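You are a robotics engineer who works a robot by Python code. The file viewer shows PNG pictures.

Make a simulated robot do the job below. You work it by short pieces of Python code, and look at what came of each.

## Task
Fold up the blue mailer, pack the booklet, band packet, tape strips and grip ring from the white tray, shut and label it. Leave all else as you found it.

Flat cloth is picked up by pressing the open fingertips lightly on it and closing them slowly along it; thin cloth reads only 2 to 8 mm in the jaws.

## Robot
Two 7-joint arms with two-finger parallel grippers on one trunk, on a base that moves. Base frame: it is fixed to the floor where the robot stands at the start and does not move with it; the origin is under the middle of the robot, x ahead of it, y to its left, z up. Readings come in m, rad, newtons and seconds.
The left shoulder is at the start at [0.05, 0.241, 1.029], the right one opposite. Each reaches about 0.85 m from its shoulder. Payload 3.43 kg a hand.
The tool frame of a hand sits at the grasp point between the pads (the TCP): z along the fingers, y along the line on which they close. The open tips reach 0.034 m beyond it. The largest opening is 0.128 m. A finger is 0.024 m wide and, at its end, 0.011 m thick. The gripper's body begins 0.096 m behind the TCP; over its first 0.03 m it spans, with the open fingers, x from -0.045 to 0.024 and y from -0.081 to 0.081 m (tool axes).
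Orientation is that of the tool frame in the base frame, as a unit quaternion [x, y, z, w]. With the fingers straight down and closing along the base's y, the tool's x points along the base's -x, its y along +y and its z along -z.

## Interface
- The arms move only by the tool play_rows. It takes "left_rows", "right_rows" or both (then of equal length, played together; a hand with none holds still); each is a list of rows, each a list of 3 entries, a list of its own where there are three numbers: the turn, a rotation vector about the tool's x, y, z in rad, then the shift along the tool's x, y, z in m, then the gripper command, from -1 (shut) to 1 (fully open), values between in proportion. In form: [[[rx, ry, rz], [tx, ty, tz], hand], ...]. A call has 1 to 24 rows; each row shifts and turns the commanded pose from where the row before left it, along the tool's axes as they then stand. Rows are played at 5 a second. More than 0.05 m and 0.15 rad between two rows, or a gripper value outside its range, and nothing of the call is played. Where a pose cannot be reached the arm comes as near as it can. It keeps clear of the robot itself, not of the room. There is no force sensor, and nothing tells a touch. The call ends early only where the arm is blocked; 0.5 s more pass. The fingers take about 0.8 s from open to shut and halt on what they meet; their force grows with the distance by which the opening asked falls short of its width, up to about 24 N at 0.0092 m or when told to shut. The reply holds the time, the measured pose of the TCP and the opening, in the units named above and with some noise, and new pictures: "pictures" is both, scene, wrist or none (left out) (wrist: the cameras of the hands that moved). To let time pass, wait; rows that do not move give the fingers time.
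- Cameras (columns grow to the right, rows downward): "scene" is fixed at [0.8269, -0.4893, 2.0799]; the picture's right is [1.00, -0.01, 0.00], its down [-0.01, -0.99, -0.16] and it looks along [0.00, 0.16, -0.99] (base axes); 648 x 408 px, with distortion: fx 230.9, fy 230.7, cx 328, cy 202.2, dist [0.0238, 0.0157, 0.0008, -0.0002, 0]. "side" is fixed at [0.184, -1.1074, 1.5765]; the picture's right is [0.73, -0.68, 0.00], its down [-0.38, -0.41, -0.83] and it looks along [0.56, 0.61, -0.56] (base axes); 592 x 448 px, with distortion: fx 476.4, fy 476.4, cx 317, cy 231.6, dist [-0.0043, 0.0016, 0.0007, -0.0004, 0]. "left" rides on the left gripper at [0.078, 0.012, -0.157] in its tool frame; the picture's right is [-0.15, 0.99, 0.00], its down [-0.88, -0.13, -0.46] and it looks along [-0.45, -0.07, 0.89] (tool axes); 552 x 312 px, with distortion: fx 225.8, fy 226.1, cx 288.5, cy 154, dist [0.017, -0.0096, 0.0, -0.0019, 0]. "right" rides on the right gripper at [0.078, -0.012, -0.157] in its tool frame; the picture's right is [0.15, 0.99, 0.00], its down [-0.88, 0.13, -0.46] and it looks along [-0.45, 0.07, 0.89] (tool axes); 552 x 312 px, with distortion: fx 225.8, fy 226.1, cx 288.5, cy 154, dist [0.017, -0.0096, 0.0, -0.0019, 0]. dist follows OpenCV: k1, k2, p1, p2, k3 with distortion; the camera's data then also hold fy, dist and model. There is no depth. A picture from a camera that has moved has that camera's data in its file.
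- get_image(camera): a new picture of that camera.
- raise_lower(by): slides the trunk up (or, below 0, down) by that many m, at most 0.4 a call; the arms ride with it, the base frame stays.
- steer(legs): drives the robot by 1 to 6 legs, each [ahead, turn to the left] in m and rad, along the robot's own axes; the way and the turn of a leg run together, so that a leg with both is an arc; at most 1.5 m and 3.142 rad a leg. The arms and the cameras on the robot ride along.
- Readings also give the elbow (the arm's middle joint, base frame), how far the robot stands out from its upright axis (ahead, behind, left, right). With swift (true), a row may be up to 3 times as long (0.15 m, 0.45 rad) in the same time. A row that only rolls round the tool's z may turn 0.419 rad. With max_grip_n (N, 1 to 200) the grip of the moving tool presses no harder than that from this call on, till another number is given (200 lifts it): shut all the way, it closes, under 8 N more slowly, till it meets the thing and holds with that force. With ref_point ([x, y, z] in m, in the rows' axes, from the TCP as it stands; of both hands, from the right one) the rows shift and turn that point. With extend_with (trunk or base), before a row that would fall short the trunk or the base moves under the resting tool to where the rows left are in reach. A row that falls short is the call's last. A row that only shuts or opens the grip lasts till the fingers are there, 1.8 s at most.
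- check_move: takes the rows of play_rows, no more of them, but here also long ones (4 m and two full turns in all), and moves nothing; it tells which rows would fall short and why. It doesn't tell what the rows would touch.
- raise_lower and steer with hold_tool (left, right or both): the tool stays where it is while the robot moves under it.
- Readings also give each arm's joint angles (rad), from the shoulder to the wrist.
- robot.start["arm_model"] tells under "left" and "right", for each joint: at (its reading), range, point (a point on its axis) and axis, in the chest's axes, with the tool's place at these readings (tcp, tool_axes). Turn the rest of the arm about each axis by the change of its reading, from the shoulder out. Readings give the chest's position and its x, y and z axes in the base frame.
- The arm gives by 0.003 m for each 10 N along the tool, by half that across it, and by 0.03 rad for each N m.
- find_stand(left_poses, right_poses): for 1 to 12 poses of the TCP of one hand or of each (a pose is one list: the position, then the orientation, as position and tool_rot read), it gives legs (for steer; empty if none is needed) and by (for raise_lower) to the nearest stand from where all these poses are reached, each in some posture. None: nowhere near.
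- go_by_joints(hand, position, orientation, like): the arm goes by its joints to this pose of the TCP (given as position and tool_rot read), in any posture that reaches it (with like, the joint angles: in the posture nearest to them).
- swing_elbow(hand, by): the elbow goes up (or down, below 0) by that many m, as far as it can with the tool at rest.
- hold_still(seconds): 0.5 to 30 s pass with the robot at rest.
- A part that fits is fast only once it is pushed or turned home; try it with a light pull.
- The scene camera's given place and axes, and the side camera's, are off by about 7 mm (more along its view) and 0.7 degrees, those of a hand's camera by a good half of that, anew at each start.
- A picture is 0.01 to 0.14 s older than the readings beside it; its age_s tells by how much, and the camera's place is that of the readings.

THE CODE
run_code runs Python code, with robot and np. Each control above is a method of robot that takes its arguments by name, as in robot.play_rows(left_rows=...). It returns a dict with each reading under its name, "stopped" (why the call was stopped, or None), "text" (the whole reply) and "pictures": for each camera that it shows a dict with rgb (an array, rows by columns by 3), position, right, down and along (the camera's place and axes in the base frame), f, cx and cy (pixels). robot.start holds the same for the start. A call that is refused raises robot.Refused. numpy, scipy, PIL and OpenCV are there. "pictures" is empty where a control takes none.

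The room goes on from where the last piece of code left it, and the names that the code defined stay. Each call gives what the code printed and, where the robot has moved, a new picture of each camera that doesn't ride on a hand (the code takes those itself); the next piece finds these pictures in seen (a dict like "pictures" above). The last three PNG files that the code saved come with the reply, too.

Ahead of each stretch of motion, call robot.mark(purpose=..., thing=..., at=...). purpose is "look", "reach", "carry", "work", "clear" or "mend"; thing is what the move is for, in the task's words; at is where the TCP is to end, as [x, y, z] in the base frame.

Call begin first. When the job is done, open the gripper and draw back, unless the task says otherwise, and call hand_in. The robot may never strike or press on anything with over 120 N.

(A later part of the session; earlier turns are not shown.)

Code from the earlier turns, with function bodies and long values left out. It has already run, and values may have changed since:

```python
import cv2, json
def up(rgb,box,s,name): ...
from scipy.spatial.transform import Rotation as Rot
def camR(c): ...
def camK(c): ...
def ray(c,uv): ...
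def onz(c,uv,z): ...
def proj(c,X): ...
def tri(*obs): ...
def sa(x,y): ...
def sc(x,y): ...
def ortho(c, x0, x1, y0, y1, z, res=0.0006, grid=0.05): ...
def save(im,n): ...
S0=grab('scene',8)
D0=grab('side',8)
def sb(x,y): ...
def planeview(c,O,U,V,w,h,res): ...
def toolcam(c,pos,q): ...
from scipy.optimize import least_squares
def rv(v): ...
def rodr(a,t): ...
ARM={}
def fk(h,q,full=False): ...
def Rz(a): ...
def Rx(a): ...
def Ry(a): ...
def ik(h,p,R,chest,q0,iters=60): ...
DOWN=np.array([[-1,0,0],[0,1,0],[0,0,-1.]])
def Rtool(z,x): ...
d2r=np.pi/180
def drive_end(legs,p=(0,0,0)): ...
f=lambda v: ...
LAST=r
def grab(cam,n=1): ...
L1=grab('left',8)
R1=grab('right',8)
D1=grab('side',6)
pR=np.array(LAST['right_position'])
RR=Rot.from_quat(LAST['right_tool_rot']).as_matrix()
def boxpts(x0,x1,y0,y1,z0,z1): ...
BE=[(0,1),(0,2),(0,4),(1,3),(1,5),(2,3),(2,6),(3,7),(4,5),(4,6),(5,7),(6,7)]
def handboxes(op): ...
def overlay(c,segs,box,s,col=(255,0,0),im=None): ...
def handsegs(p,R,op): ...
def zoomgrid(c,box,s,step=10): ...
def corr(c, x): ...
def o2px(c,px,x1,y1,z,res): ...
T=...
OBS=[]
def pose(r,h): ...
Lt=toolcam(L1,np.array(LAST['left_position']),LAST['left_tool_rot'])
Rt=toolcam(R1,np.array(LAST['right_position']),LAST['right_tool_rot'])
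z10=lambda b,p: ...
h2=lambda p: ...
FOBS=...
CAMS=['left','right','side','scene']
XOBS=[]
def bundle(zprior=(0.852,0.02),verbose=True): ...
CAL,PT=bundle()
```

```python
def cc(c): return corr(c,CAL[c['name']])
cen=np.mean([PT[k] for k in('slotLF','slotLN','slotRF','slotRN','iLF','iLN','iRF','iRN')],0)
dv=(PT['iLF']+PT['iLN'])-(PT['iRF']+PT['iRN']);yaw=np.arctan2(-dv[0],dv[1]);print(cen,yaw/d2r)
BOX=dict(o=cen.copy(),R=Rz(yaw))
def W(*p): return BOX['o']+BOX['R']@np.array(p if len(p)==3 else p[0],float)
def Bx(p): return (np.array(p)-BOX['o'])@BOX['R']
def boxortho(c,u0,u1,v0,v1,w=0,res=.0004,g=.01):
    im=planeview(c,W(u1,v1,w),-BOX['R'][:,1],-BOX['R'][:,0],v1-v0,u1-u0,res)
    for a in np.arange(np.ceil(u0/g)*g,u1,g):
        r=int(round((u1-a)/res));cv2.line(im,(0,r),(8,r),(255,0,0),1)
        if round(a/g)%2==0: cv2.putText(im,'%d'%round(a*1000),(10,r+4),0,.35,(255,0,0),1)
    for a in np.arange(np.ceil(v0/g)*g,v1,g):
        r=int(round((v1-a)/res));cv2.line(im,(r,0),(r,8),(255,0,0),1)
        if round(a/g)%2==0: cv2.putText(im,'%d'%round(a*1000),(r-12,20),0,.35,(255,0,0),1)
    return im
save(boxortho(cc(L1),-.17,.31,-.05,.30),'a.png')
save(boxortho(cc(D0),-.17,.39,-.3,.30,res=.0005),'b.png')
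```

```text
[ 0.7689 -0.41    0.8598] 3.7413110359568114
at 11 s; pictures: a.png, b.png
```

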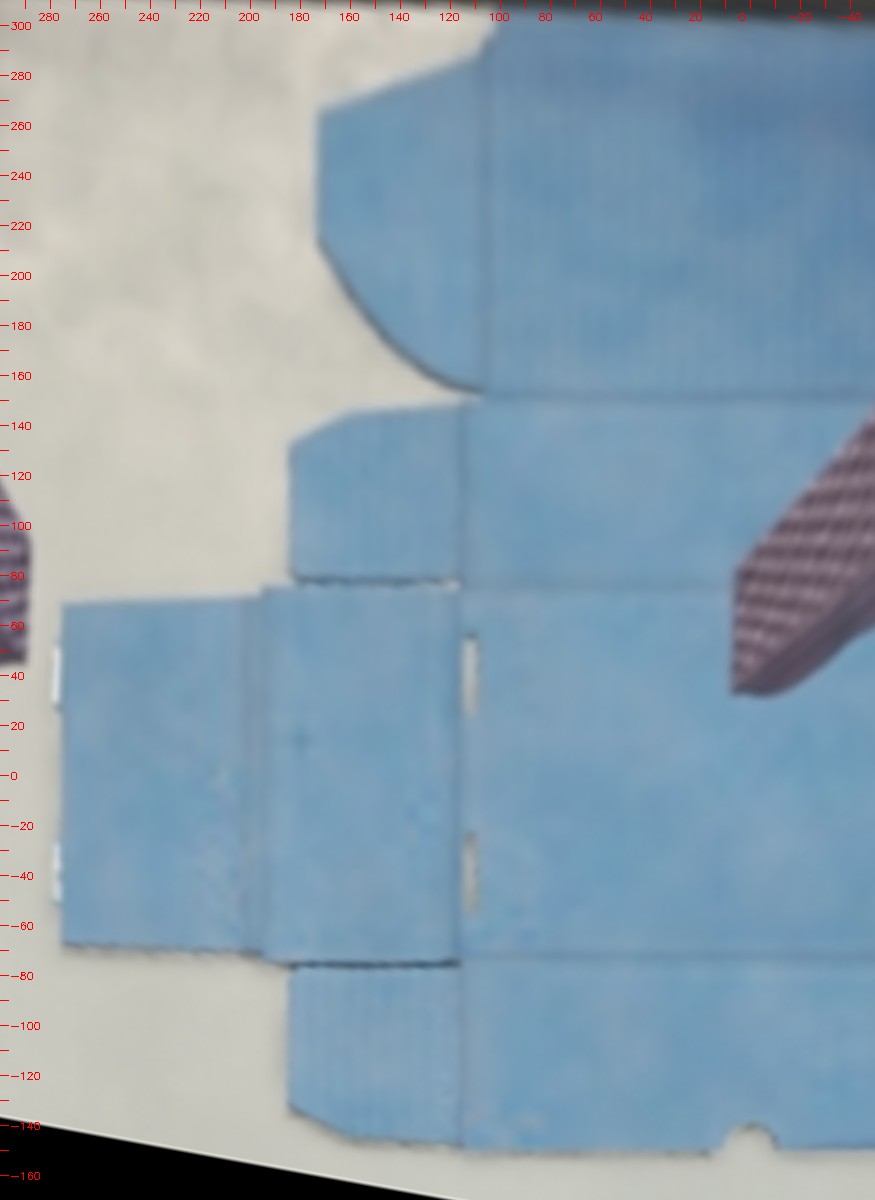

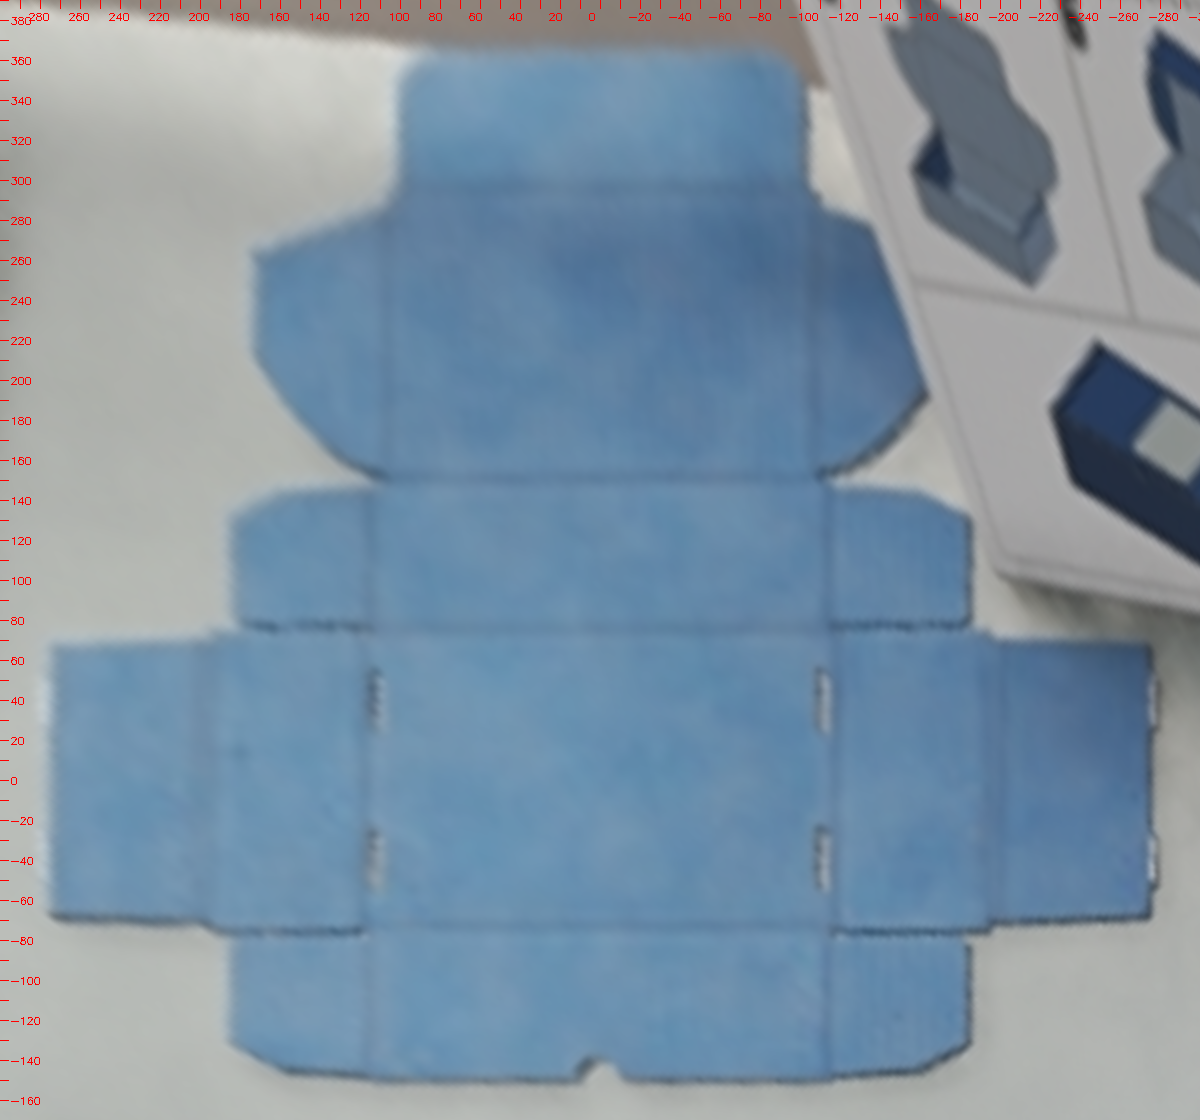

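```python
from scipy.spatial.transform import Slerp
from scipy.interpolate import PchipInterpolator
BOX['o']=W(.0007,0,0)
HU,HV=.074,.1175
ANG=dict(F=0,B=0,lid=0,tuck=0,eFL=0,eFR=0,eBL=0,eBR=0,dL=0,dR=0,oL=0,oR=0,sL=0,sR=0,iL=0,iR=0)
def panels(A=None):
    A=dict(ANG,**(A or {}));out={}
    def child(par,pt,dirv,ang):
        R,t=par;ax=np.cross([*dirv,0],[0,0,1.]);Q=rodr(ax,ang*d2r);p=np.array([*pt,0.]);return (R@Q,R@(p-Q@p)+t)
    def put(n,fr,poly): out[n]=(np.array([[a,b,0] for a,b in poly])@fr[0].T+fr[1])@BOX['R'].T+BOX['o']
    I=(np.eye(3),np.zeros(3));put('base',I,[(-HU,-HV),(HU,-HV),(HU,HV),(-HU,HV)])
    F=child(I,(-HU,0),(-1,0),A['F']);put('F',F,[(-HU,-.1145),(-HU,.1145),(-.150,.1145),(-.150,-.1145)])
    B=child(I,(HU,0),(1,0),A['B']);put('B',B,[(HU,-.1145),(HU,.1145),(.1505,.1145),(.1505,-.1145)])
    Ld=child(B,(.1505,0),(1,0),A['lid']);put('lid',Ld,[(.1505,-.106),(.1505,.106),(.297,.106),(.297,-.106)])
    Tk=child(Ld,(.297,0),(1,0),A['tuck']);put('tuck',Tk,[(.297,-.102),(.297,.102),(.352,.100),(.364,.087),(.364,-.087),(.352,-.100)])
    for s,n in((1,'L'),(-1,'R')):
        for sg,w,nm in((-1,F,'eF'),(1,B,'eB')):
            E=child(w,(0,s*.1145),(0,s),A[nm+n]);put(nm+n,E,[(sg*a,s*b) for a,b in[(.077,.1145),(.077,.1845),(.132,.1845),(.145,.161),(.148,.1145)]])
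        Df=child(Ld,(0,s*.106),(0,s),A['d'+n]);put('d'+n,Df,[(a,s*b) for a,b in[(.152,.106),(.157,.123),(.17,.141),(.19,.158),(.213,.173),(.265,.173),(.288,.106)]])
        O=child(I,(0,s*HV),(0,s),A['o'+n]);put('o'+n,O,[(-.075,s*HV),(.075,s*HV),(.075,s*.1945),(-.075,s*.1945)])
        St=child(O,(0,s*.1945),(0,s),A['s'+n]);put('s'+n,St,[(-.071,s*.1945),(.071,s*.1945),(.071,s*.2015),(-.071,s*.2015)])
        In=child(St,(0,s*.2015),(0,s),A['i'+n]);put('i'+n,In,[(-.071,s*.2015),(.071,s*.2015),(.068,s*.275),(-.068,s*.275)])
    return out
def boxsegs(A=None,only=None):
    return [(P_[i],P_[(i+1)%len(P_)]) for n,P_ in panels(A).items() if only is None or n in only for i in range(len(P_))]
def handboxes(op):
    B=[]
    for s in(1,-1):
        B.append((-.012,.012,*sorted((s*op/2,s*(op/2+.0105))),-.012,.034));B.append((-.012,.012,*sorted((s*op/2,s*(op/2+.017))),-.096,-.012))
    B.append((-.045,.024,-.081,.081,-.135,-.096));B.append((-.04,.04,-.04,.04,-.275,-.135));B.append((.04,.098,-.028,.028,-.185,-.145))
    return B
def handcloud(p,R,op,step=.006):
    out=[]
    for b in handboxes(op):
        ax=[np.linspace(b[2*i],b[2*i+1],max(2,int((b[2*i+1]-b[2*i])/step)+1)) for i in range(3)]
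        G=np.stack(np.meshgrid(*ax,indexing='ij'),-1);m=np.ones(G.shape[:3],bool);m[1:-1,1:-1,1:-1]=False;out.append(G[m])
    return p+np.vstack(out)@R.T
def handdist(p,R,op,pts,parts=None):
    Q=(pts-p)@R;d=[]
    for i,b in enumerate(handboxes(op)):
        if parts is not None and i not in parts: continue
        lo=np.array(b[0::2]);hi=np.array(b[1::2]);e=np.maximum(lo-Q,Q-hi);d.append((np.linalg.norm(np.maximum(e,0),axis=1)+np.minimum(e.max(1),0)).min())
    return min(d)
def polycloud(P_,step=.004):
    out=[]
    for i in range(1,len(P_)-1):
        a,b,c=P_[0],P_[i],P_[i+1];n=int(max(np.linalg.norm(b-a),np.linalg.norm(c-a),np.linalg.norm(c-b))/step)+1
        s,t=np.meshgrid(np.arange(n+1),np.arange(n+1));m=s+t<=n;out.append(a+np.outer(s[m]/n,b-a)+np.outer(t[m]/n,c-a))
    return np.vstack(out)
CARD=np.array([[1.04,-.615,1.12],[.885,-.598,.858],[.825,-1.02,.858],[.98,-1.04,1.12]]);CARDC=polycloud(CARD,.01)
CMD={h:[*pose(LAST,h),.128] for h in('left','right')}
def g2c(op): return float(np.clip(op/.064-1,-1,1))
def path(h,wps,v=.22,w=.6,n=None,start=None,ease=True,ref=None):
    # smooth path through waypoints (p,R,opening); returns poses, one per row
    K=[start or CMD[h]]+[list(x) for x in wps]
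    ref=np.zeros(3) if ref is None else np.array(ref,float)
    dur=[max(np.linalg.norm(b[0]-a[0])/v,np.linalg.norm(Rot.from_matrix(a[1].T@b[1]).as_rotvec())/w,abs(b[2]-a[2])/.16,.02) for a,b in zip(K,K[1:])]
    t=np.r_[0,np.cumsum(dur)];N=n or max(1,int(np.ceil(t[-1]*5*(1.15 if ease else 1))))
    s=np.arange(1,N+1)/N
    if ease and N>2: s=s-0.12*np.sin(2*np.pi*s)/(2*np.pi)*1.5
    tt=np.clip(s*t[-1],0,t[-1]);pp=np.array([k[0]+k[1]@ref for k in K])
    Pp=PchipInterpolator(t,pp)(tt);Rr=Slerp(t,Rot.from_matrix([k[1] for k in K]))(tt).as_matrix();G=np.interp(tt,t,[k[2] for k in K])
    return [[Pp[i]-Rr[i]@ref,Rr[i],G[i]] for i in range(N)]
def torows(start,ps):
    rows=[];p,R=start[0],start[1]
    for q,Q,g in ps:
        rows.append([Rot.from_matrix(R.T@Q).as_rotvec().tolist(),(R.T@(q-p)).tolist(),g2c(g)]);p,R=q,Q
    return rows
def pad(h,ps,n,front=False):
    if ps is None: return None
    return [CMD[h]]*(n-len(ps))+ps if front else ps+[ps[-1]]*(n-len(ps))
def chest(): return np.array(LAST['chest position']),Rot.from_matrix(np.array(LAST['chest axes']).T).as_matrix()
def dry(L=None,R=None,A=None,every=1,show=True,ch=None):
    n=max(len(x) for x in(L,R) if x);PS={'left':pad('left',L,n) if L else [CMD['left']]*n,'right':pad('right',R,n) if R else [CMD['right']]*n}
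    q={h:np.array(LAST[h+'_joint angles']) for h in PS}
    for i in range(n):
        Ai=A(i) if callable(A) else A;txt='%2d'%i
        if i%every and i!=n-1: continue
        PC={k:polycloud(v) for k,v in panels(Ai).items()}
        for h,mv in(('left',L),('right',R)):
            if not mv: continue
            p,Rm,g=PS[h][i];q[h],ep,er,mg,pts=ik(h,p,Rm,ch or chest(),q[h],30)
            ds=sorted((handdist(p,Rm,g,c),k) for k,c in PC.items())
            txt+=' | %s ik %.0f/%.2f mg%.2f(j%d) z%.0f card%.0f '%(h[0],ep*1e3,er,mg,1+np.argmin(np.minimum(q[h]-ARM[h]['rng'][:,0],ARM[h]['rng'][:,1]-q[h])),(handcloud(p,Rm,g,.05)[:,2].min()-ZT)*1e3,handdist(p,Rm,g,CARDC)*1e3)+' '.join('%s:%.0f'%(k,d*1e3) for d,k in ds[:3] if d<.02)
        txt+=' | hh %.0f'%(handdist(*PS['left'][i],handcloud(*PS['right'][i]))*1e3)
        if show: print(txt)
def check(L=None,R=None):
    n=max(len(x) for x in(L,R) if x);kw={}
    idx=np.unique(np.round(np.linspace(0,n-1,min(n,24))).astype(int))
    for h,ps in(('left',L),('right',R)):
        if ps: ps=pad(h,ps,n);kw[h+'_rows']=torows(CMD[h],[ps[i] for i in idx])
    return robot.check_move(**kw)['text']
LOG=[]
def status():
    for h in CMD:
        p,R=pose(LAST,h);print(' ',h,'uvw',Bx(p)*1e3,'err(box,mm)',np.round((p-CMD[h][0])@BOX['R']*1e3,1),'rot',np.round(Rot.from_matrix(R@CMD[h][1].T).as_rotvec(),3),'open',LAST[h+'_opening'])
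def play(L=None,R=None,quiet=False,**kw):
    global LAST
    n=max(len(x) for x in(L,R) if x);PS={h:pad(h,ps,n) for h,ps in(('left',L),('right',R)) if ps}
    k=int(np.ceil(n/24));cuts=np.round(np.linspace(0,n,k+1)).astype(int)
    for h,ps in PS.items():
        for row in torows(CMD[h],ps): assert np.linalg.norm(row[0])<=.15 and np.linalg.norm(row[1])<=.05,(h,row)
    for a,b in zip(cuts,cuts[1:]):
        r=robot.play_rows(**{h+'_rows':torows(CMD[h],ps[a:b]) for h,ps in PS.items()},**kw);LAST=r
        for h,ps in PS.items(): CMD[h]=list(ps[b-1])
        LOG.append((r['time'],{h:list(CMD[h]) for h in CMD},{k:v for k,v in r.items() if k!='pictures'}))
        if r['stopped'] or 'short' in r['text']:
            print('STOPPED',r['stopped'],r['text']);status();raise RuntimeError('stopped')
    if not quiet: print('t',r['time']);status()
    return r
ZT=.858
def RB(yaw=0,tu=0,tv=0):
    # hand down, rolled by yaw about the vertical, then fingers swung toward +u by tu and toward +v by tv (degrees, box frame)
    return BOX['R']@Rx(tv*d2r)@Ry(-tu*d2r)@Rz(yaw*d2r)@DOWN
def at(pt,R,g,ref=(0,0,.034)): return [W(*pt)-R@np.array(ref,float),R,g]
RL=RB(175);RA=RB(-90,2.5)
print(RA.T@BOX['R'])
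Lp=path('left',[at((.03,.07,.12),RB(90),.128),at((.05,0,.025),RB(180),.128)],w=.7)
Rp=path('right',[at((-.158,-.035,.025),RA,.09,(0,-.045,.034))],n=len(Lp))
print(len(Lp));dry(Lp,Rp,every=3);print(check(Lp,Rp))
```

```text
[[-0.      1.     -0.    ]
 [ 0.999   0.      0.0436]
 [ 0.0436 -0.     -0.999 ]]
27
 0 | l ik 0/0.00 mg0.25(j6) z214 card355  | r ik 0/0.00 mg0.17(j6) z267 card367  | hh 175
 3 | l ik 0/0.00 mg0.35(j6) z196 card324  | r ik 0/0.00 mg0.27(j6) z244 card360  | hh 153
 6 | l ik 0/0.00 mg0.40(j6) z175 card295  | r ik 0/0.00 mg0.34(j6) z217 card339  | hh 115
 9 | l ik 0/0.00 mg0.44(j6) z152 card274  | r ik 0/0.00 mg0.42(j6) z188 card313  | hh 94
12 | l ik 0/0.00 mg0.47(j6) z127 card268  | r ik 0/0.00 mg0.44(j4) z156 card287  | hh 77
15 | l ik 0/0.00 mg0.49(j6) z102 card239  | r ik 0/0.00 mg0.44(j4) z123 card264  | hh 62
18 | l ik 0/0.00 mg0.50(j2) z78 card214  | r ik 0/0.00 mg0.47(j4) z93 card245  | hh 38
21 | l ik 0/0.00 mg0.44(j2) z57 card175  | r ik 0/0.00 mg0.50(j4) z66 card232  | hh 21
24 | l ik 0/0.00 mg0.39(j2) z39 card144  | r ik 0/0.00 mg0.53(j4) z41 card224  | hh 29
26 | l ik 0/0.00 mg0.37(j2) z27 card130  | r ik 0/0.00 mg0.56(j4) z26 card221  | hh 43
every row is in reach
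at 11 s; pictures: scene, side
```

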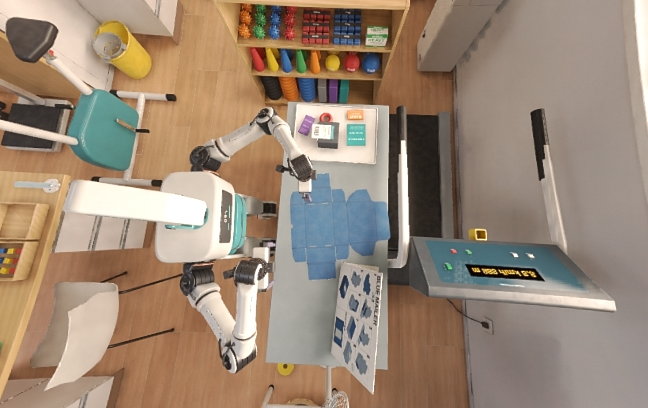

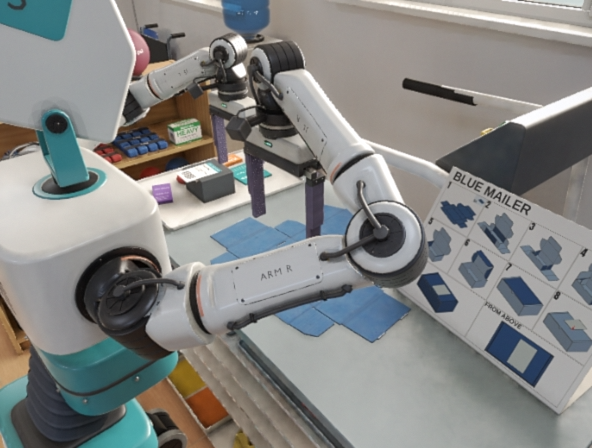

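```python
Rp=path('right',[at((-.19,-.08,.11),RB(-60,2),.10,(0,-.05,.034)),at((-.159,-.035,.02),RA,.09,(0,-.045,.034))],n=len(Lp))
Lp=path('left',[at((.035,.07,.12),RB(95),.128),at((.05,0,.02),RB(180),.128)],n=len(Lp))
dry(Lp,Rp,every=4)
robot.mark(purpose='reach',thing='blue mailer',at=Rp[-1][0].tolist())
play(Lp[:14],Rp[:14]);L2=grab('left',4);R2=grab('right',4);r2=LAST
play(Lp[14:],Rp[14:]);L3=grab('left',4);R3=grab('right',4);r3=LAST
FULL=(0,0,552,312)
save(np.vstack([overlay(cc(c),boxsegs(),FULL,2) for c in(L2,R2)]),'a.png')
save(np.vstack([overlay(cc(c),boxsegs(),FULL,2) for c in(L3,R3)]),'b.png')
```

```text
0 | l ik 0/0.00 mg0.25(j6) z215 card356  | r ik 0/0.00 mg0.17(j6) z268 card368  | hh 174
 4 | l ik 0/0.00 mg0.36(j6) z193 card318  | r ik 0/0.00 mg0.31(j6) z237 card363  | hh 130
 8 | l ik 0/0.00 mg0.42(j6) z165 card283  | r ik 0/0.00 mg0.42(j6) z200 card337  | hh 94
12 | l ik 0/0.00 mg0.46(j6) z133 card273  | r ik 0/0.00 mg0.44(j4) z157 card307  | hh 76
16 | l ik 0/0.00 mg0.49(j6) z98 card235  | r ik 0/0.00 mg0.45(j4) z113 card276  | hh 57
20 | l ik 0/0.00 mg0.46(j2) z65 card190  | r ik 0/0.00 mg0.48(j4) z73 card250  | hh 27
24 | l ik 0/0.00 mg0.39(j2) z36 card144  | r ik 0/0.00 mg0.53(j4) z38 card229  | hh 33
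26 | l ik 0/0.00 mg0.37(j2) z22 card129  | r ik 0/0.00 mg0.56(j4) z21 card221  | hh 44
t 13.9
  left uvw [ 35.2312  72.2677 155.1822] err(box,mm) [ 0.9  0.3 -1.2] rot [-0.002  0.007  0.005] open 0.1278
  right uvw [-157.2672  -70.0748  179.6822] err(box,mm) [ 0.  -1.4 -0.3] rot [-0.006  0.002 -0.007] open 0.1056
t 17.3
  left uvw [49.8721 -1.1441 52.9822] err(box,mm) [-0.1 -1.1 -1. ] rot [ 0.002  0.004 -0.001] open 0.1278
  right uvw [-113.4497  -34.458    56.5822] err(box,mm) [2.1 0.5 0.7] rot [ 0.004  0.001 -0.002] open 0.0938
at 17 s; pictures: scene, side, a.png, b.png
```

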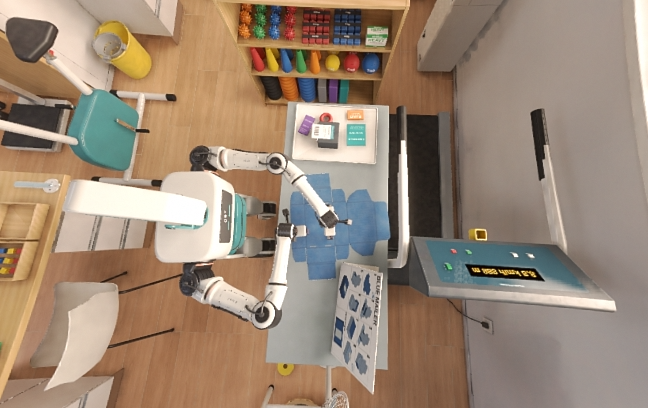

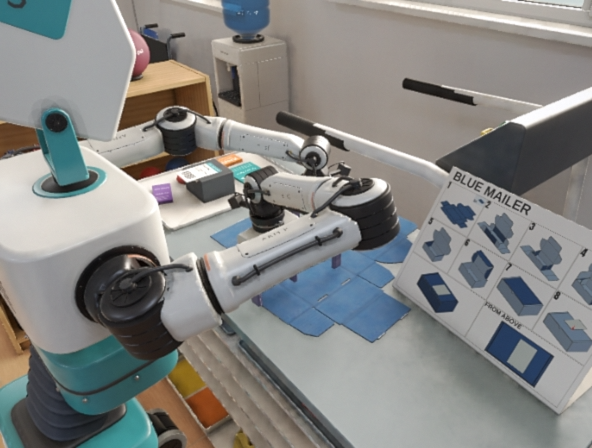

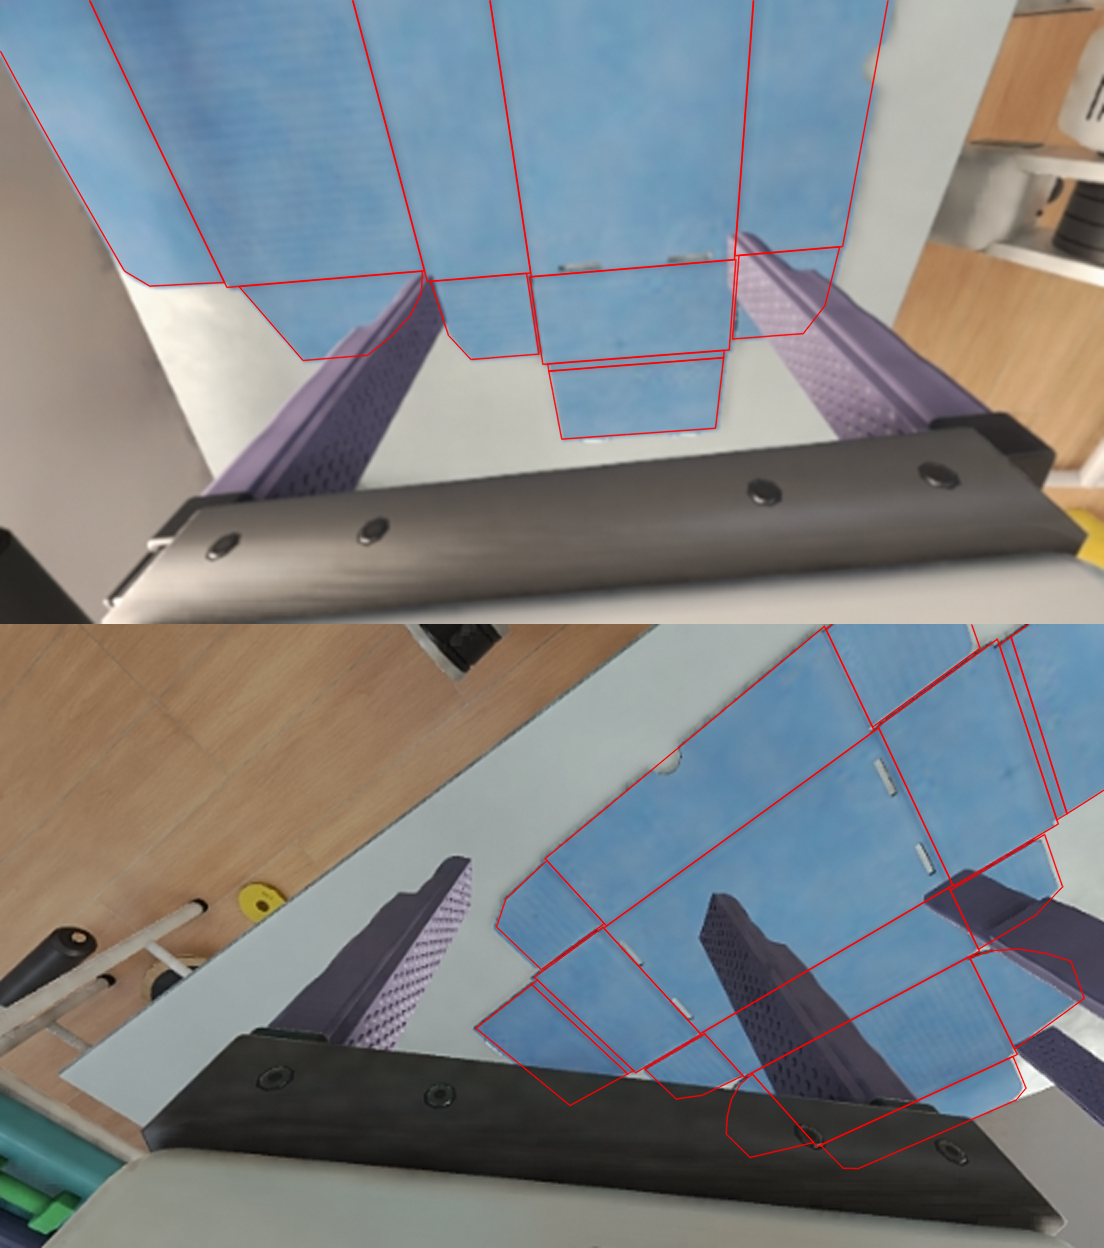

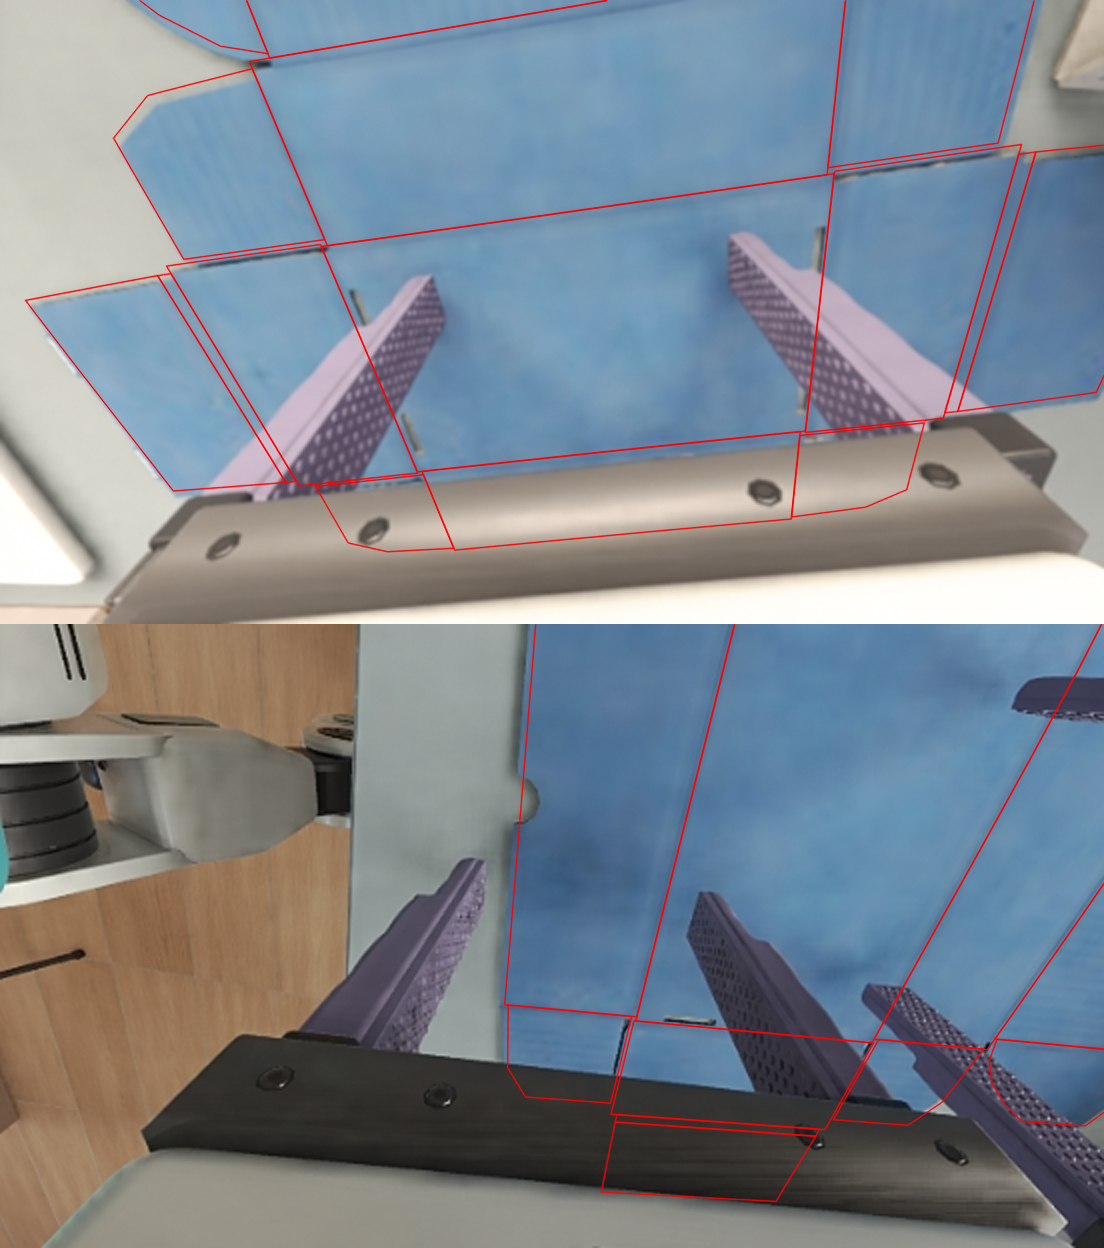

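```python
def refine(c,ref,names,half=.016):
    # match small rectified patches round known points to the reference view
    out={}
    for n in names:
        X=PT[n];res=.0003
        uv=proj(cc(c),X)[0]
        if not(8<uv[0]<544 and 8<uv[1]<304): continue
        U=np.array([1.,0,0]);V=np.array([0,1.,0]);m=.007
        A=planeview(cc(c),X-(half+m)*(U+V),U,V,2*(half+m),2*(half+m),res).astype(np.float32)
        B=planeview(cc(ref),X-half*(U+V),U,V,2*half,2*half,res).astype(np.float32)
        f=lambda I:cv2.GaussianBlur((I[...,2]-I[...,0])/(I.sum(2)+1)*300,(0,0),2)
        M=cv2.matchTemplate(f(A),f(B),cv2.TM_CCOEFF_NORMED);_,sc_,_,loc=cv2.minMaxLoc(M)
        d=np.array(loc)*res-m
        out[n]=(sc_,d,proj(cc(c),X+[d[0],d[1],0])[0])
    return out
NEW=[]
for nm,c in(('L2',L2),('L3',L3),('R2',R2),('R3',R3)):
    o=refine(c,L1,[k for k in PT])
    print(nm,[(k,round(v[0],2),np.round(v[1]*1e3,1).tolist()) for k,v in o.items() if v[0]>.6])
    NEW+=[(c,k,v[2],.5) for k,v in o.items() if v[0]>.85]
for c,r_,h in((L1,LOG and None,'left'),(L2,r2,'left'),(L3,r3,'left'),(R2,r2,'right'),(R3,r3,'right')):
    if r_: t=toolcam(c,np.array(r_[h+'_position']),r_[h+'_tool_rot']);print(h,t['position'],t['right'],t['along'])
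```

```text
L2 [('dustL', 0.98, [0.2, 1.4]), ('eBL', 1.0, [-0.7, 1.7]), ('iLF', 0.99, [-1.0, 1.7]), ('iLN', 1.0, [-1.6, 1.7]), ('lidL', 0.75, [7.1, -4.6]), ('notch', 1.0, [-2.8, 0.2]), ('slotLF', 0.98, [-3.1, 0.5]), ('slotLN', 0.99, [-3.1, 1.1])]
L3 [('eBL', 0.99, [-3.4, -0.1]), ('eFR', 0.63, [-5.5, -7.0]), ('iLF', 0.99, [-3.7, 0.2]), ('iLN', 0.98, [-4.9, 0.8]), ('lidL', 0.96, [-2.8, 1.4]), ('notch', 0.88, [-7.0, -7.0]), ('slotLN', 0.82, [-7.0, -1.3])]
R2 [('dustL', 0.82, [0.8, -7.0]), ('eBL', 0.98, [-1.0, -2.5]), ('eBR', 0.86, [4.1, -4.0]), ('eFR', 1.0, [0.8, -3.4]), ('iRN', 1.0, [-0.4, -3.1]), ('lidL', 0.82, [-1.6, -1.6]), ('notch', 1.0, [0.2, -3.4]), ('slotLF', 0.95, [-1.6, -3.7]), ('slotLN', 0.97, [0.5, -3.1]), ('slotRF', 0.98, [-0.4, -3.1]), ('slotRN', 0.98, [-0.4, -3.1])]
R3 [('eBR', 0.85, [7.1, 7.1]), ('eFR', 0.66, [4.4, 7.1]), ('notch', 0.99, [-2.5, -2.2]), ('slotRN', 0.82, [-5.2, -1.3])]
left [ 0.0796  0.0111 -0.1573] [-0.1467  0.9892  0.0005] [-0.4491 -0.067   0.891 ]
left [ 0.0769  0.012  -0.1563] [-0.1477  0.989   0.0012] [-0.4498 -0.0682  0.8905]
right [ 0.0772 -0.0103 -0.1564] [ 0.15    0.9887 -0.0003] [-0.4512  0.0686  0.8899]
right [ 0.0775 -0.0134 -0.1558] [ 0.1449  0.9894 -0.0024] [-0.4515  0.0684  0.8896]
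at 17 s; pictures: none, as the robot has not moved
```

```python
def nominal(h,c):
    s=1 if h=='left' else -1;d=dict(c);al=np.array([-.4510,-s*.0672,.8900]);al/=np.linalg.norm(al);rt=np.array([-s*.1470,.9891,0]);rt-=al*(rt@al);rt/=np.linalg.norm(rt)
    d['position']=np.array([.078,s*.0117,-.1567]);d['right']=rt;d['along']=al;d['down']=np.cross(al,rt);return d
Lt=nominal('left',L1);Rt=nominal('right',R1)
def fuse(c,r_):
    h=c['name']
    if h not in('left','right') or c.get('fused'): return c
    p,R=pose(r_,h);t=Lt if h=='left' else Rt
    c['position']=(c['position']+p+R@t['position'])/2
    M=Rot.from_matrix([camR(c).T,R@camR(t).T]).mean().as_matrix().T
    c['right'],c['down'],c['along']=M;c['fused']=True;return c
for c,r_ in((L2,r2),(R2,r2),(L3,r3),(R3,r3)): fuse(c,r_)
bad={(id(L3),'notch'),(id(R3),'eBR'),(id(R2),'eBR')}
OBS+=[o for o in NEW if (id(o[0]),o[1]) not in bad]
def bundle(zprior=(0.858,0.02),verbose=True):
    names=sorted({o[1] for o in OBS});init=[]
    views=[];[views.append(o[0]) for o in OBS if o[0]['name'] in('left','right') and not any(o[0] is v for v in views)]
    vi={id(v):i for i,v in enumerate(views)};nv=len(views)
    for n in names: init+=list(PT[n][:2])
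    x0=np.r_[np.zeros(24),.858,.0335,.012,.064,.024,-.105,.028,.05,np.zeros(6*nv),init]
    groups={}
    for o in OBS: groups.setdefault(id(o[0]),[]).append(o)
    def res(x):
        C={n:x[6*i:6*i+6] for i,n in enumerate(CAMS)};z=x[24];tz,fw,op,sx,sz,y1,y2=x[25:32];V=x[32:32+6*nv].reshape(-1,6);pts=x[32+6*nv:].reshape(-1,2);out=[]
        for k,os in groups.items():
            c=os[0][0];d=C[c['name']]+(V[vi[k]] if k in vi else 0)
            out+=list(((proj(corr(c,d),[[*pts[names.index(o[1])],z] for o in os])-[o[2] for o in os])/np.array([o[3] for o in os])[:,None]).ravel())
        F=[[fw,-op,tz],[-fw,-op,tz],[fw,op,tz],[-fw,op,tz],[sx,-y2,sz],[sx,-y1,sz],[sx,y1,sz],[sx,y2,sz]]
        for h,c in(('left',Lt),('right',Rt)): out+=list(((proj(corr(c,C[h]),F)-np.array(FOBS[h]))/.4).ravel())
        for n in CAMS:
            k=1 if n in('left','right') else 1.8
            out+=list(C[n][:3]/(.003*k))+list(C[n][3:]/(.005*k))
        out+=list((V/[.0008,.0008,.0008,.0015,.0015,.0015]).ravel())
        out+=[(z-zprior[0])/zprior[1],(tz-.0335)/.0005,(fw-.012)/.0005,(op-.064)/.0003,(sx-.024)/.002]
        return np.array(out)
    s=least_squares(res,x0,loss='soft_l1',x_scale=0.001);x=s.x
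    CAL_={n:x[6*i:6*i+6] for i,n in enumerate(CAMS)};PT_={n:np.r_[x[32+6*nv+2*i:34+6*nv+2*i],x[24]] for i,n in enumerate(names)}
    cov=np.linalg.inv(s.jac.T@s.jac)
    print('rms',np.sqrt(np.mean(s.fun**2)),'z',x[24],'+-',np.sqrt(cov[24,24]),x[25:32]);[print(n,CAL_[n]) for n in CAMS];print('pt sd',np.sqrt(np.diag(cov))[-4:]);print(x[32:32+6*nv].reshape(-1,6))
    return CAL_,PT_
CAL,PT=bundle()
def boxfromPT():
    cen=np.mean([PT[k] for k in('slotLF','slotLN','slotRF','slotRN','iLF','iLN','iRF','iRN')],0)
    dv=(PT['iLF']+PT['iLN'])-(PT['iRF']+PT['iRN']);yaw=np.arctan2(-dv[0],dv[1]);print(cen,yaw/d2r,np.linalg.norm(dv)/4)
    BOX['o']=cen.copy();BOX['R']=Rz(yaw);BOX['o']=W(.0007,0,0)
boxfromPT()
for k in PT: print(k,Bx(PT[k])*1e3)
save(np.vstack([overlay(cc(c),boxsegs(),FULL,2) for c in(L3,R3)]),'b.png')
```

```text
rms 0.5166310820339076 z 0.8622708953574537 +- 0.0013715859757979225 [ 0.0333  0.0115  0.0646  0.0233 -0.1054  0.029   0.0528]
left [-0.0017 -0.0034  0.0046  0.0008  0.001  -0.0056]
right [-0.0039 -0.002   0.0013 -0.0023 -0.0085 -0.001 ]
side [-0.0013  0.0012 -0.0004  0.0042 -0.0019 -0.0031]
scene [-0.0018  0.0001  0.0013  0.001  -0.0097 -0.0097]
pt sd [0.0009 0.0008 0.0008 0.0008]
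[[ 0.0003  0.0001 -0.0005 -0.0003 -0.0005  0.0002]
 [-0.0003  0.0002  0.0001 -0.0003 -0.0007 -0.0001]
 [ 0.0003 -0.0006  0.0002  0.0006  0.0009 -0.0004]
 [ 0.0003 -0.0001 -0.0002 -0.     -0.0003  0.0003]
 [ 0.0011 -0.0004 -0.0001  0.0003  0.0009 -0.0001]
 [-0.      0.0002  0.     -0.0001 -0.     -0.    ]]
[ 0.7672 -0.4103  0.8623] 3.7163183360676637 0.2738723437355813
dustL [262.3747 172.482    0.    ]
eBL [129.4334 184.1571   0.    ]
eBR [ 130.3092 -184.0942    0.    ]
eFL [-133.1683  183.8369    0.    ]
eFR [-132.3303 -183.7683    0.    ]
iLF [ 66.9958 273.7082   0.    ]
iLN [-68.637  273.9864   0.    ]
iRF [  66.8152 -273.9315    0.    ]
iRN [ -68.4564 -273.8633    0.    ]
lidL [150.4169 109.8959   0.    ]
notch [-139.9116   -0.7628    0.    ]
slotLF [ 38.4012 111.4558   0.    ]
slotLN [-39.3427 111.4326   0.    ]
slotRF [  38.604  -111.3117    0.    ]
slotRN [ -39.9802 -111.4766    0.    ]
at 17 s; pictures: b.png
```

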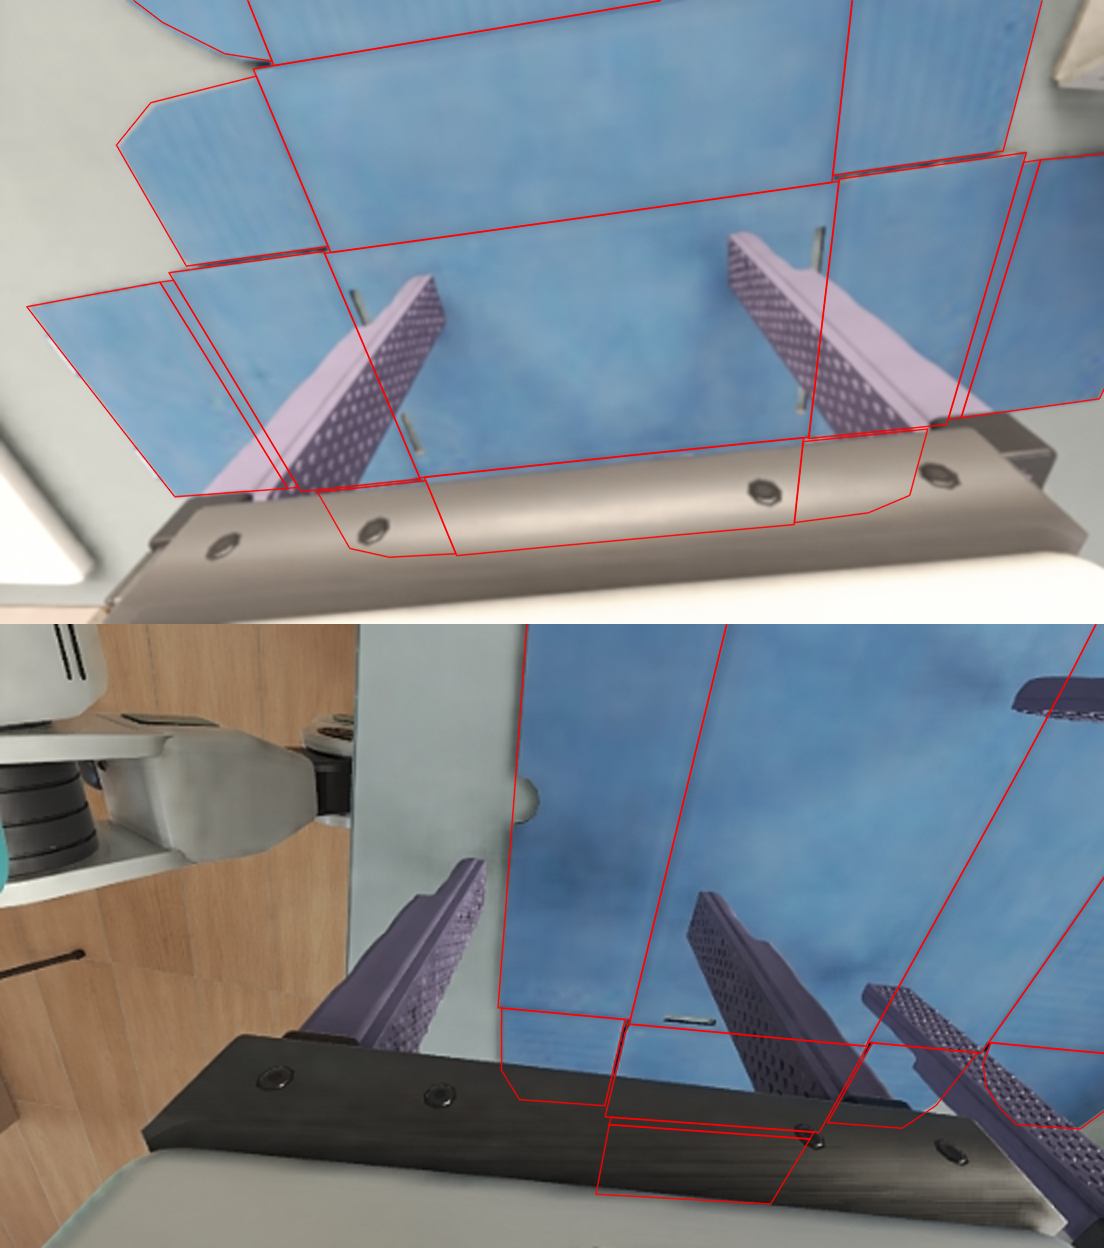

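```python
ZT=.860
def look(cam,n=3):
    c=grab(cam,n)
    if cam in('left','right'): fuse(c,LAST)
    return cc(c)
def tipw(h,ref=(0,0,.034)):
    p,R=pose(LAST,h);return Bx(p+R@np.array(ref))*1e3
RA=RB(-90,2.5)
Lp=path('left',[at((.05,0,-.003),RB(180),.128)],n=5)
Rp=path('right',[at((-.156,-.035,-.003),RA,.09,(0,-.047,.034))],n=5)
robot.mark(purpose='reach',thing='blue mailer front wall',at=Rp[-1][0].tolist())
play(Lp,Rp,max_grip_n=5)
print(tipw('left'),tipw('right',(0,-LAST['right_opening']/2,.034)))
Rc=look('right');Lc=look('left')
for c,t in((Lc,Lt),(Rc,Rt)): pass
print(LAST['text'])
save(overlay(Rc,boxsegs(),(180,60,400,230),5),'a.png')
```

```text
t 18.6
  left uvw [51.0037  0.7277 33.1291] err(box,mm) [1.  0.7 2.1] rot [-0.002 -0.002 -0.003] open 0.1277
  right uvw [-110.418   -34.4835   33.7291] err(box,mm) [0.1 0.5 0.7] rot [ 0.004 -0.004 -0.001] open 0.0898
[51.0694  0.6575 -0.8708] [-153.6258  -34.2875   -2.3965]
time: 18.6
left_position: [0.8187, -0.4062, 0.8954]
left_tool_rot: [1.0, 0.031, 0.001, 0.001]
left_opening: 0.1277
left_joint angles: [1.653, -0.051, -1.861, 0.908, -1.323, 1.393, 0.962]
left_elbow: [0.6187, -0.188, 1.1803]
right_position: [0.6599, -0.4518, 0.896]
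right_tool_rot: [0.684, 0.729, 0.019, 0.015]
right_opening: 0.0898
right_joint angles: [1.798, 0.4, -1.915, 1.936, -1.506, 1.253, -0.112]
right_elbow: [0.6139, -0.7336, 1.2211]
left joints allow a turn about the tool's z of: [3.84, -2.094]
right joints allow a turn about the tool's z of: [3.142, -2.793]
trunk travel left (down, up): [-0.331, 0.07]
robot x, y, heading: [0.2699, -0.4052, 0.027]
stands out: [0.652, 0.28, 0.294, 0.407]
chest position: [0.2668, -0.402, 1.1605]
chest axes: [[0.9997, 0.0249, 0.0007], [-0.0249, 0.9997, -0.0001], [-0.0007, 0.0, 1.0]]
at 19 s; pictures: scene, side, a.png
```

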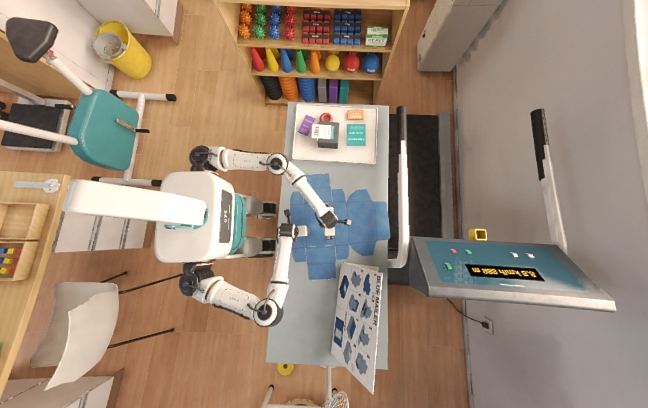

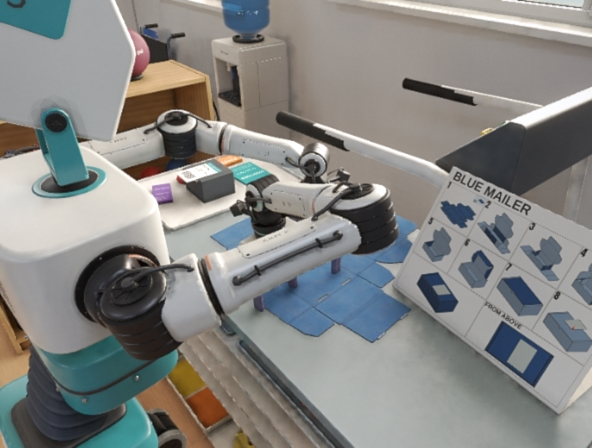

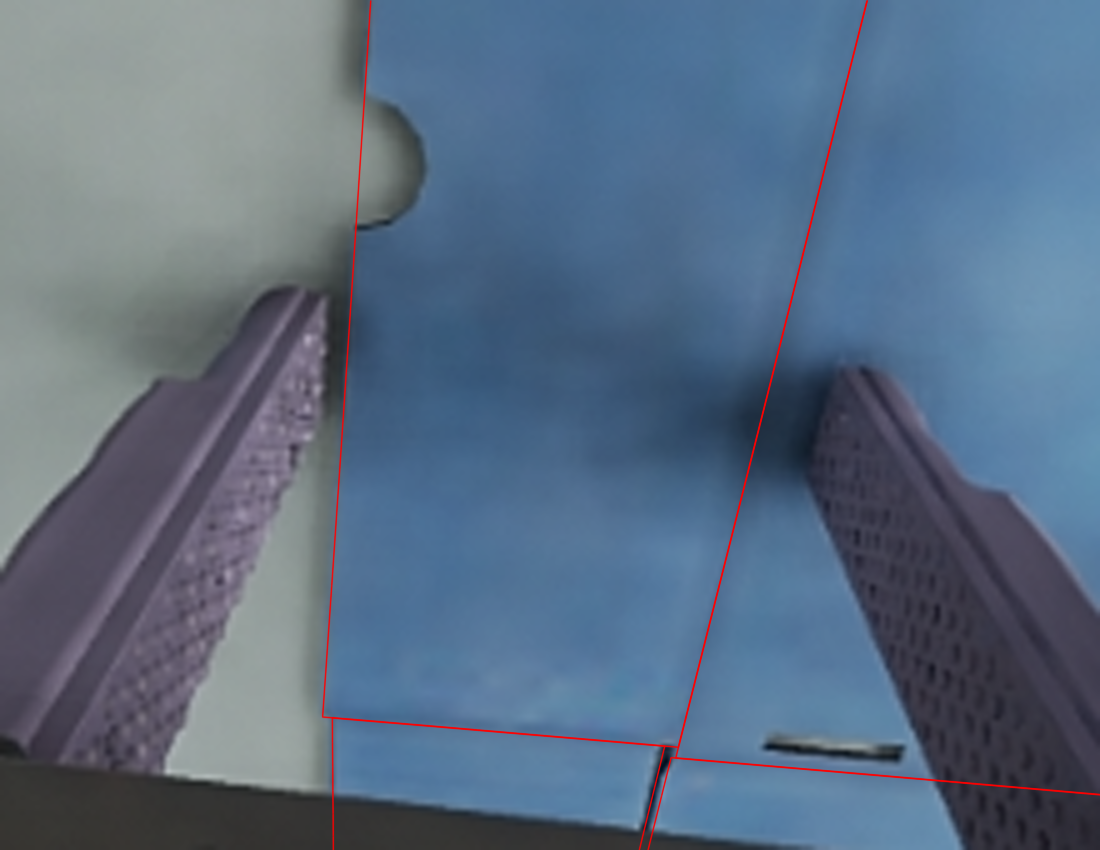

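```python
def arcF(phi,over,tilt,op=.09,v=-.035,Lw=.076,dz=-.003):
    u=-HU-Lw*np.cos(phi*d2r)+over;w=Lw*np.sin(phi*d2r)+dz
    return at((u,v,w),RB(-90,tilt),op,(0,-op/2,.034))
robot.mark(purpose='work',thing='blue mailer front wall',at=arcF(20,.003,12)[0].tolist())
play(R=path('right',[arcF(0,.0025,2.5,dz=-.0035)],n=2))
print(tipw('right',(0,-LAST['right_opening']/2,.034)))
Ra=look('right')
play(R=path('right',[arcF(5,.0028,3),arcF(10,.003,5),arcF(15,.003,7),arcF(20,.003,10)],n=6))
print(tipw('right',(0,-LAST['right_opening']/2,.034)))
Rc=look('right');Lc=look('left')
save(np.hstack([overlay(Ra,boxsegs(),(180,60,400,230),3),overlay(Rc,boxsegs(dict(F=20)),(180,60,400,230),3)]),'a.png')
```

```text
t 19.2
  left uvw [51.0037  0.7277 33.0291] err(box,mm) [1.  0.7 2. ] rot [ 0.    -0.004 -0.003] open 0.1277
  right uvw [-105.7888  -34.183    33.5291] err(box,mm) [-1.8  0.8  1.1] rot [ 0.003  0.006 -0.003] open 0.0907
[-149.8039  -33.9601   -2.1814]
t 20.6
  left uvw [51.1968  0.615  33.0291] err(box,mm) [1.2 0.6 2. ] rot [ 0.    -0.004 -0.001] open 0.1277
  right uvw [-103.1139  -34.6573   65.0291] err(box,mm) [0.9 0.3 0.7] rot [-0.001  0.    -0.002] open 0.09
[-141.5384  -34.6109   23.7429]
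at 21 s; pictures: scene, side, a.png
```

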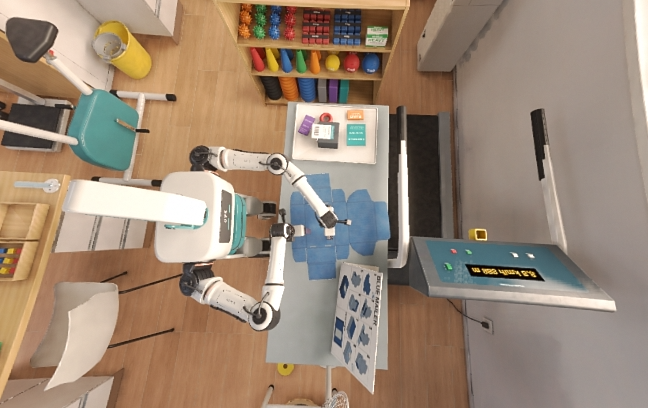

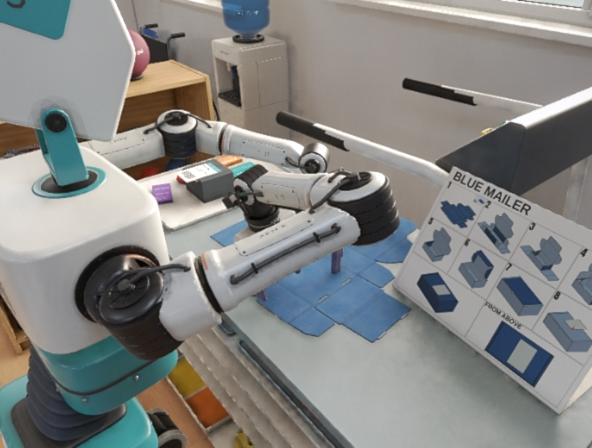

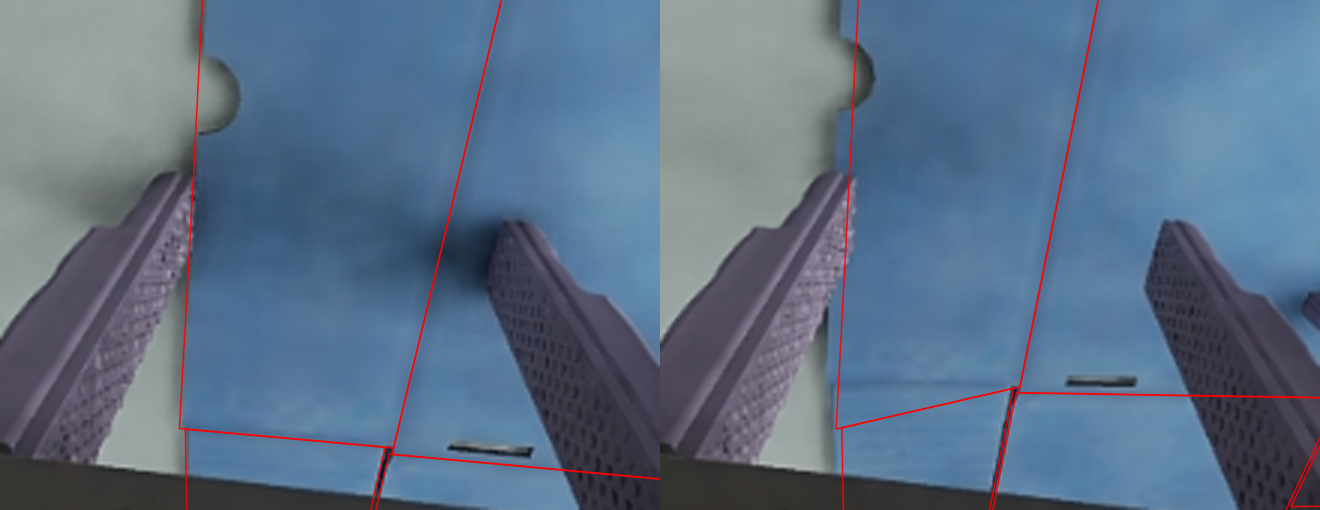

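```python
save(np.hstack([overlay(c,[],(200,70,290,220),6) for c in(Ra,Rc)]),'a.png')
save(np.hstack([boxortho(c,-.17,-.05,-.2,.06,res=.0003)for c in(Rc,)]),'b.png')
Dc=look('side',8)
save(np.vstack([overlay(cc(D0),[],(200,225,420,350),6),overlay(Dc,[],(200,225,420,350),6)]),'c.png')
```

```text
at 21 s; pictures: a.png, b.png, c.png
```

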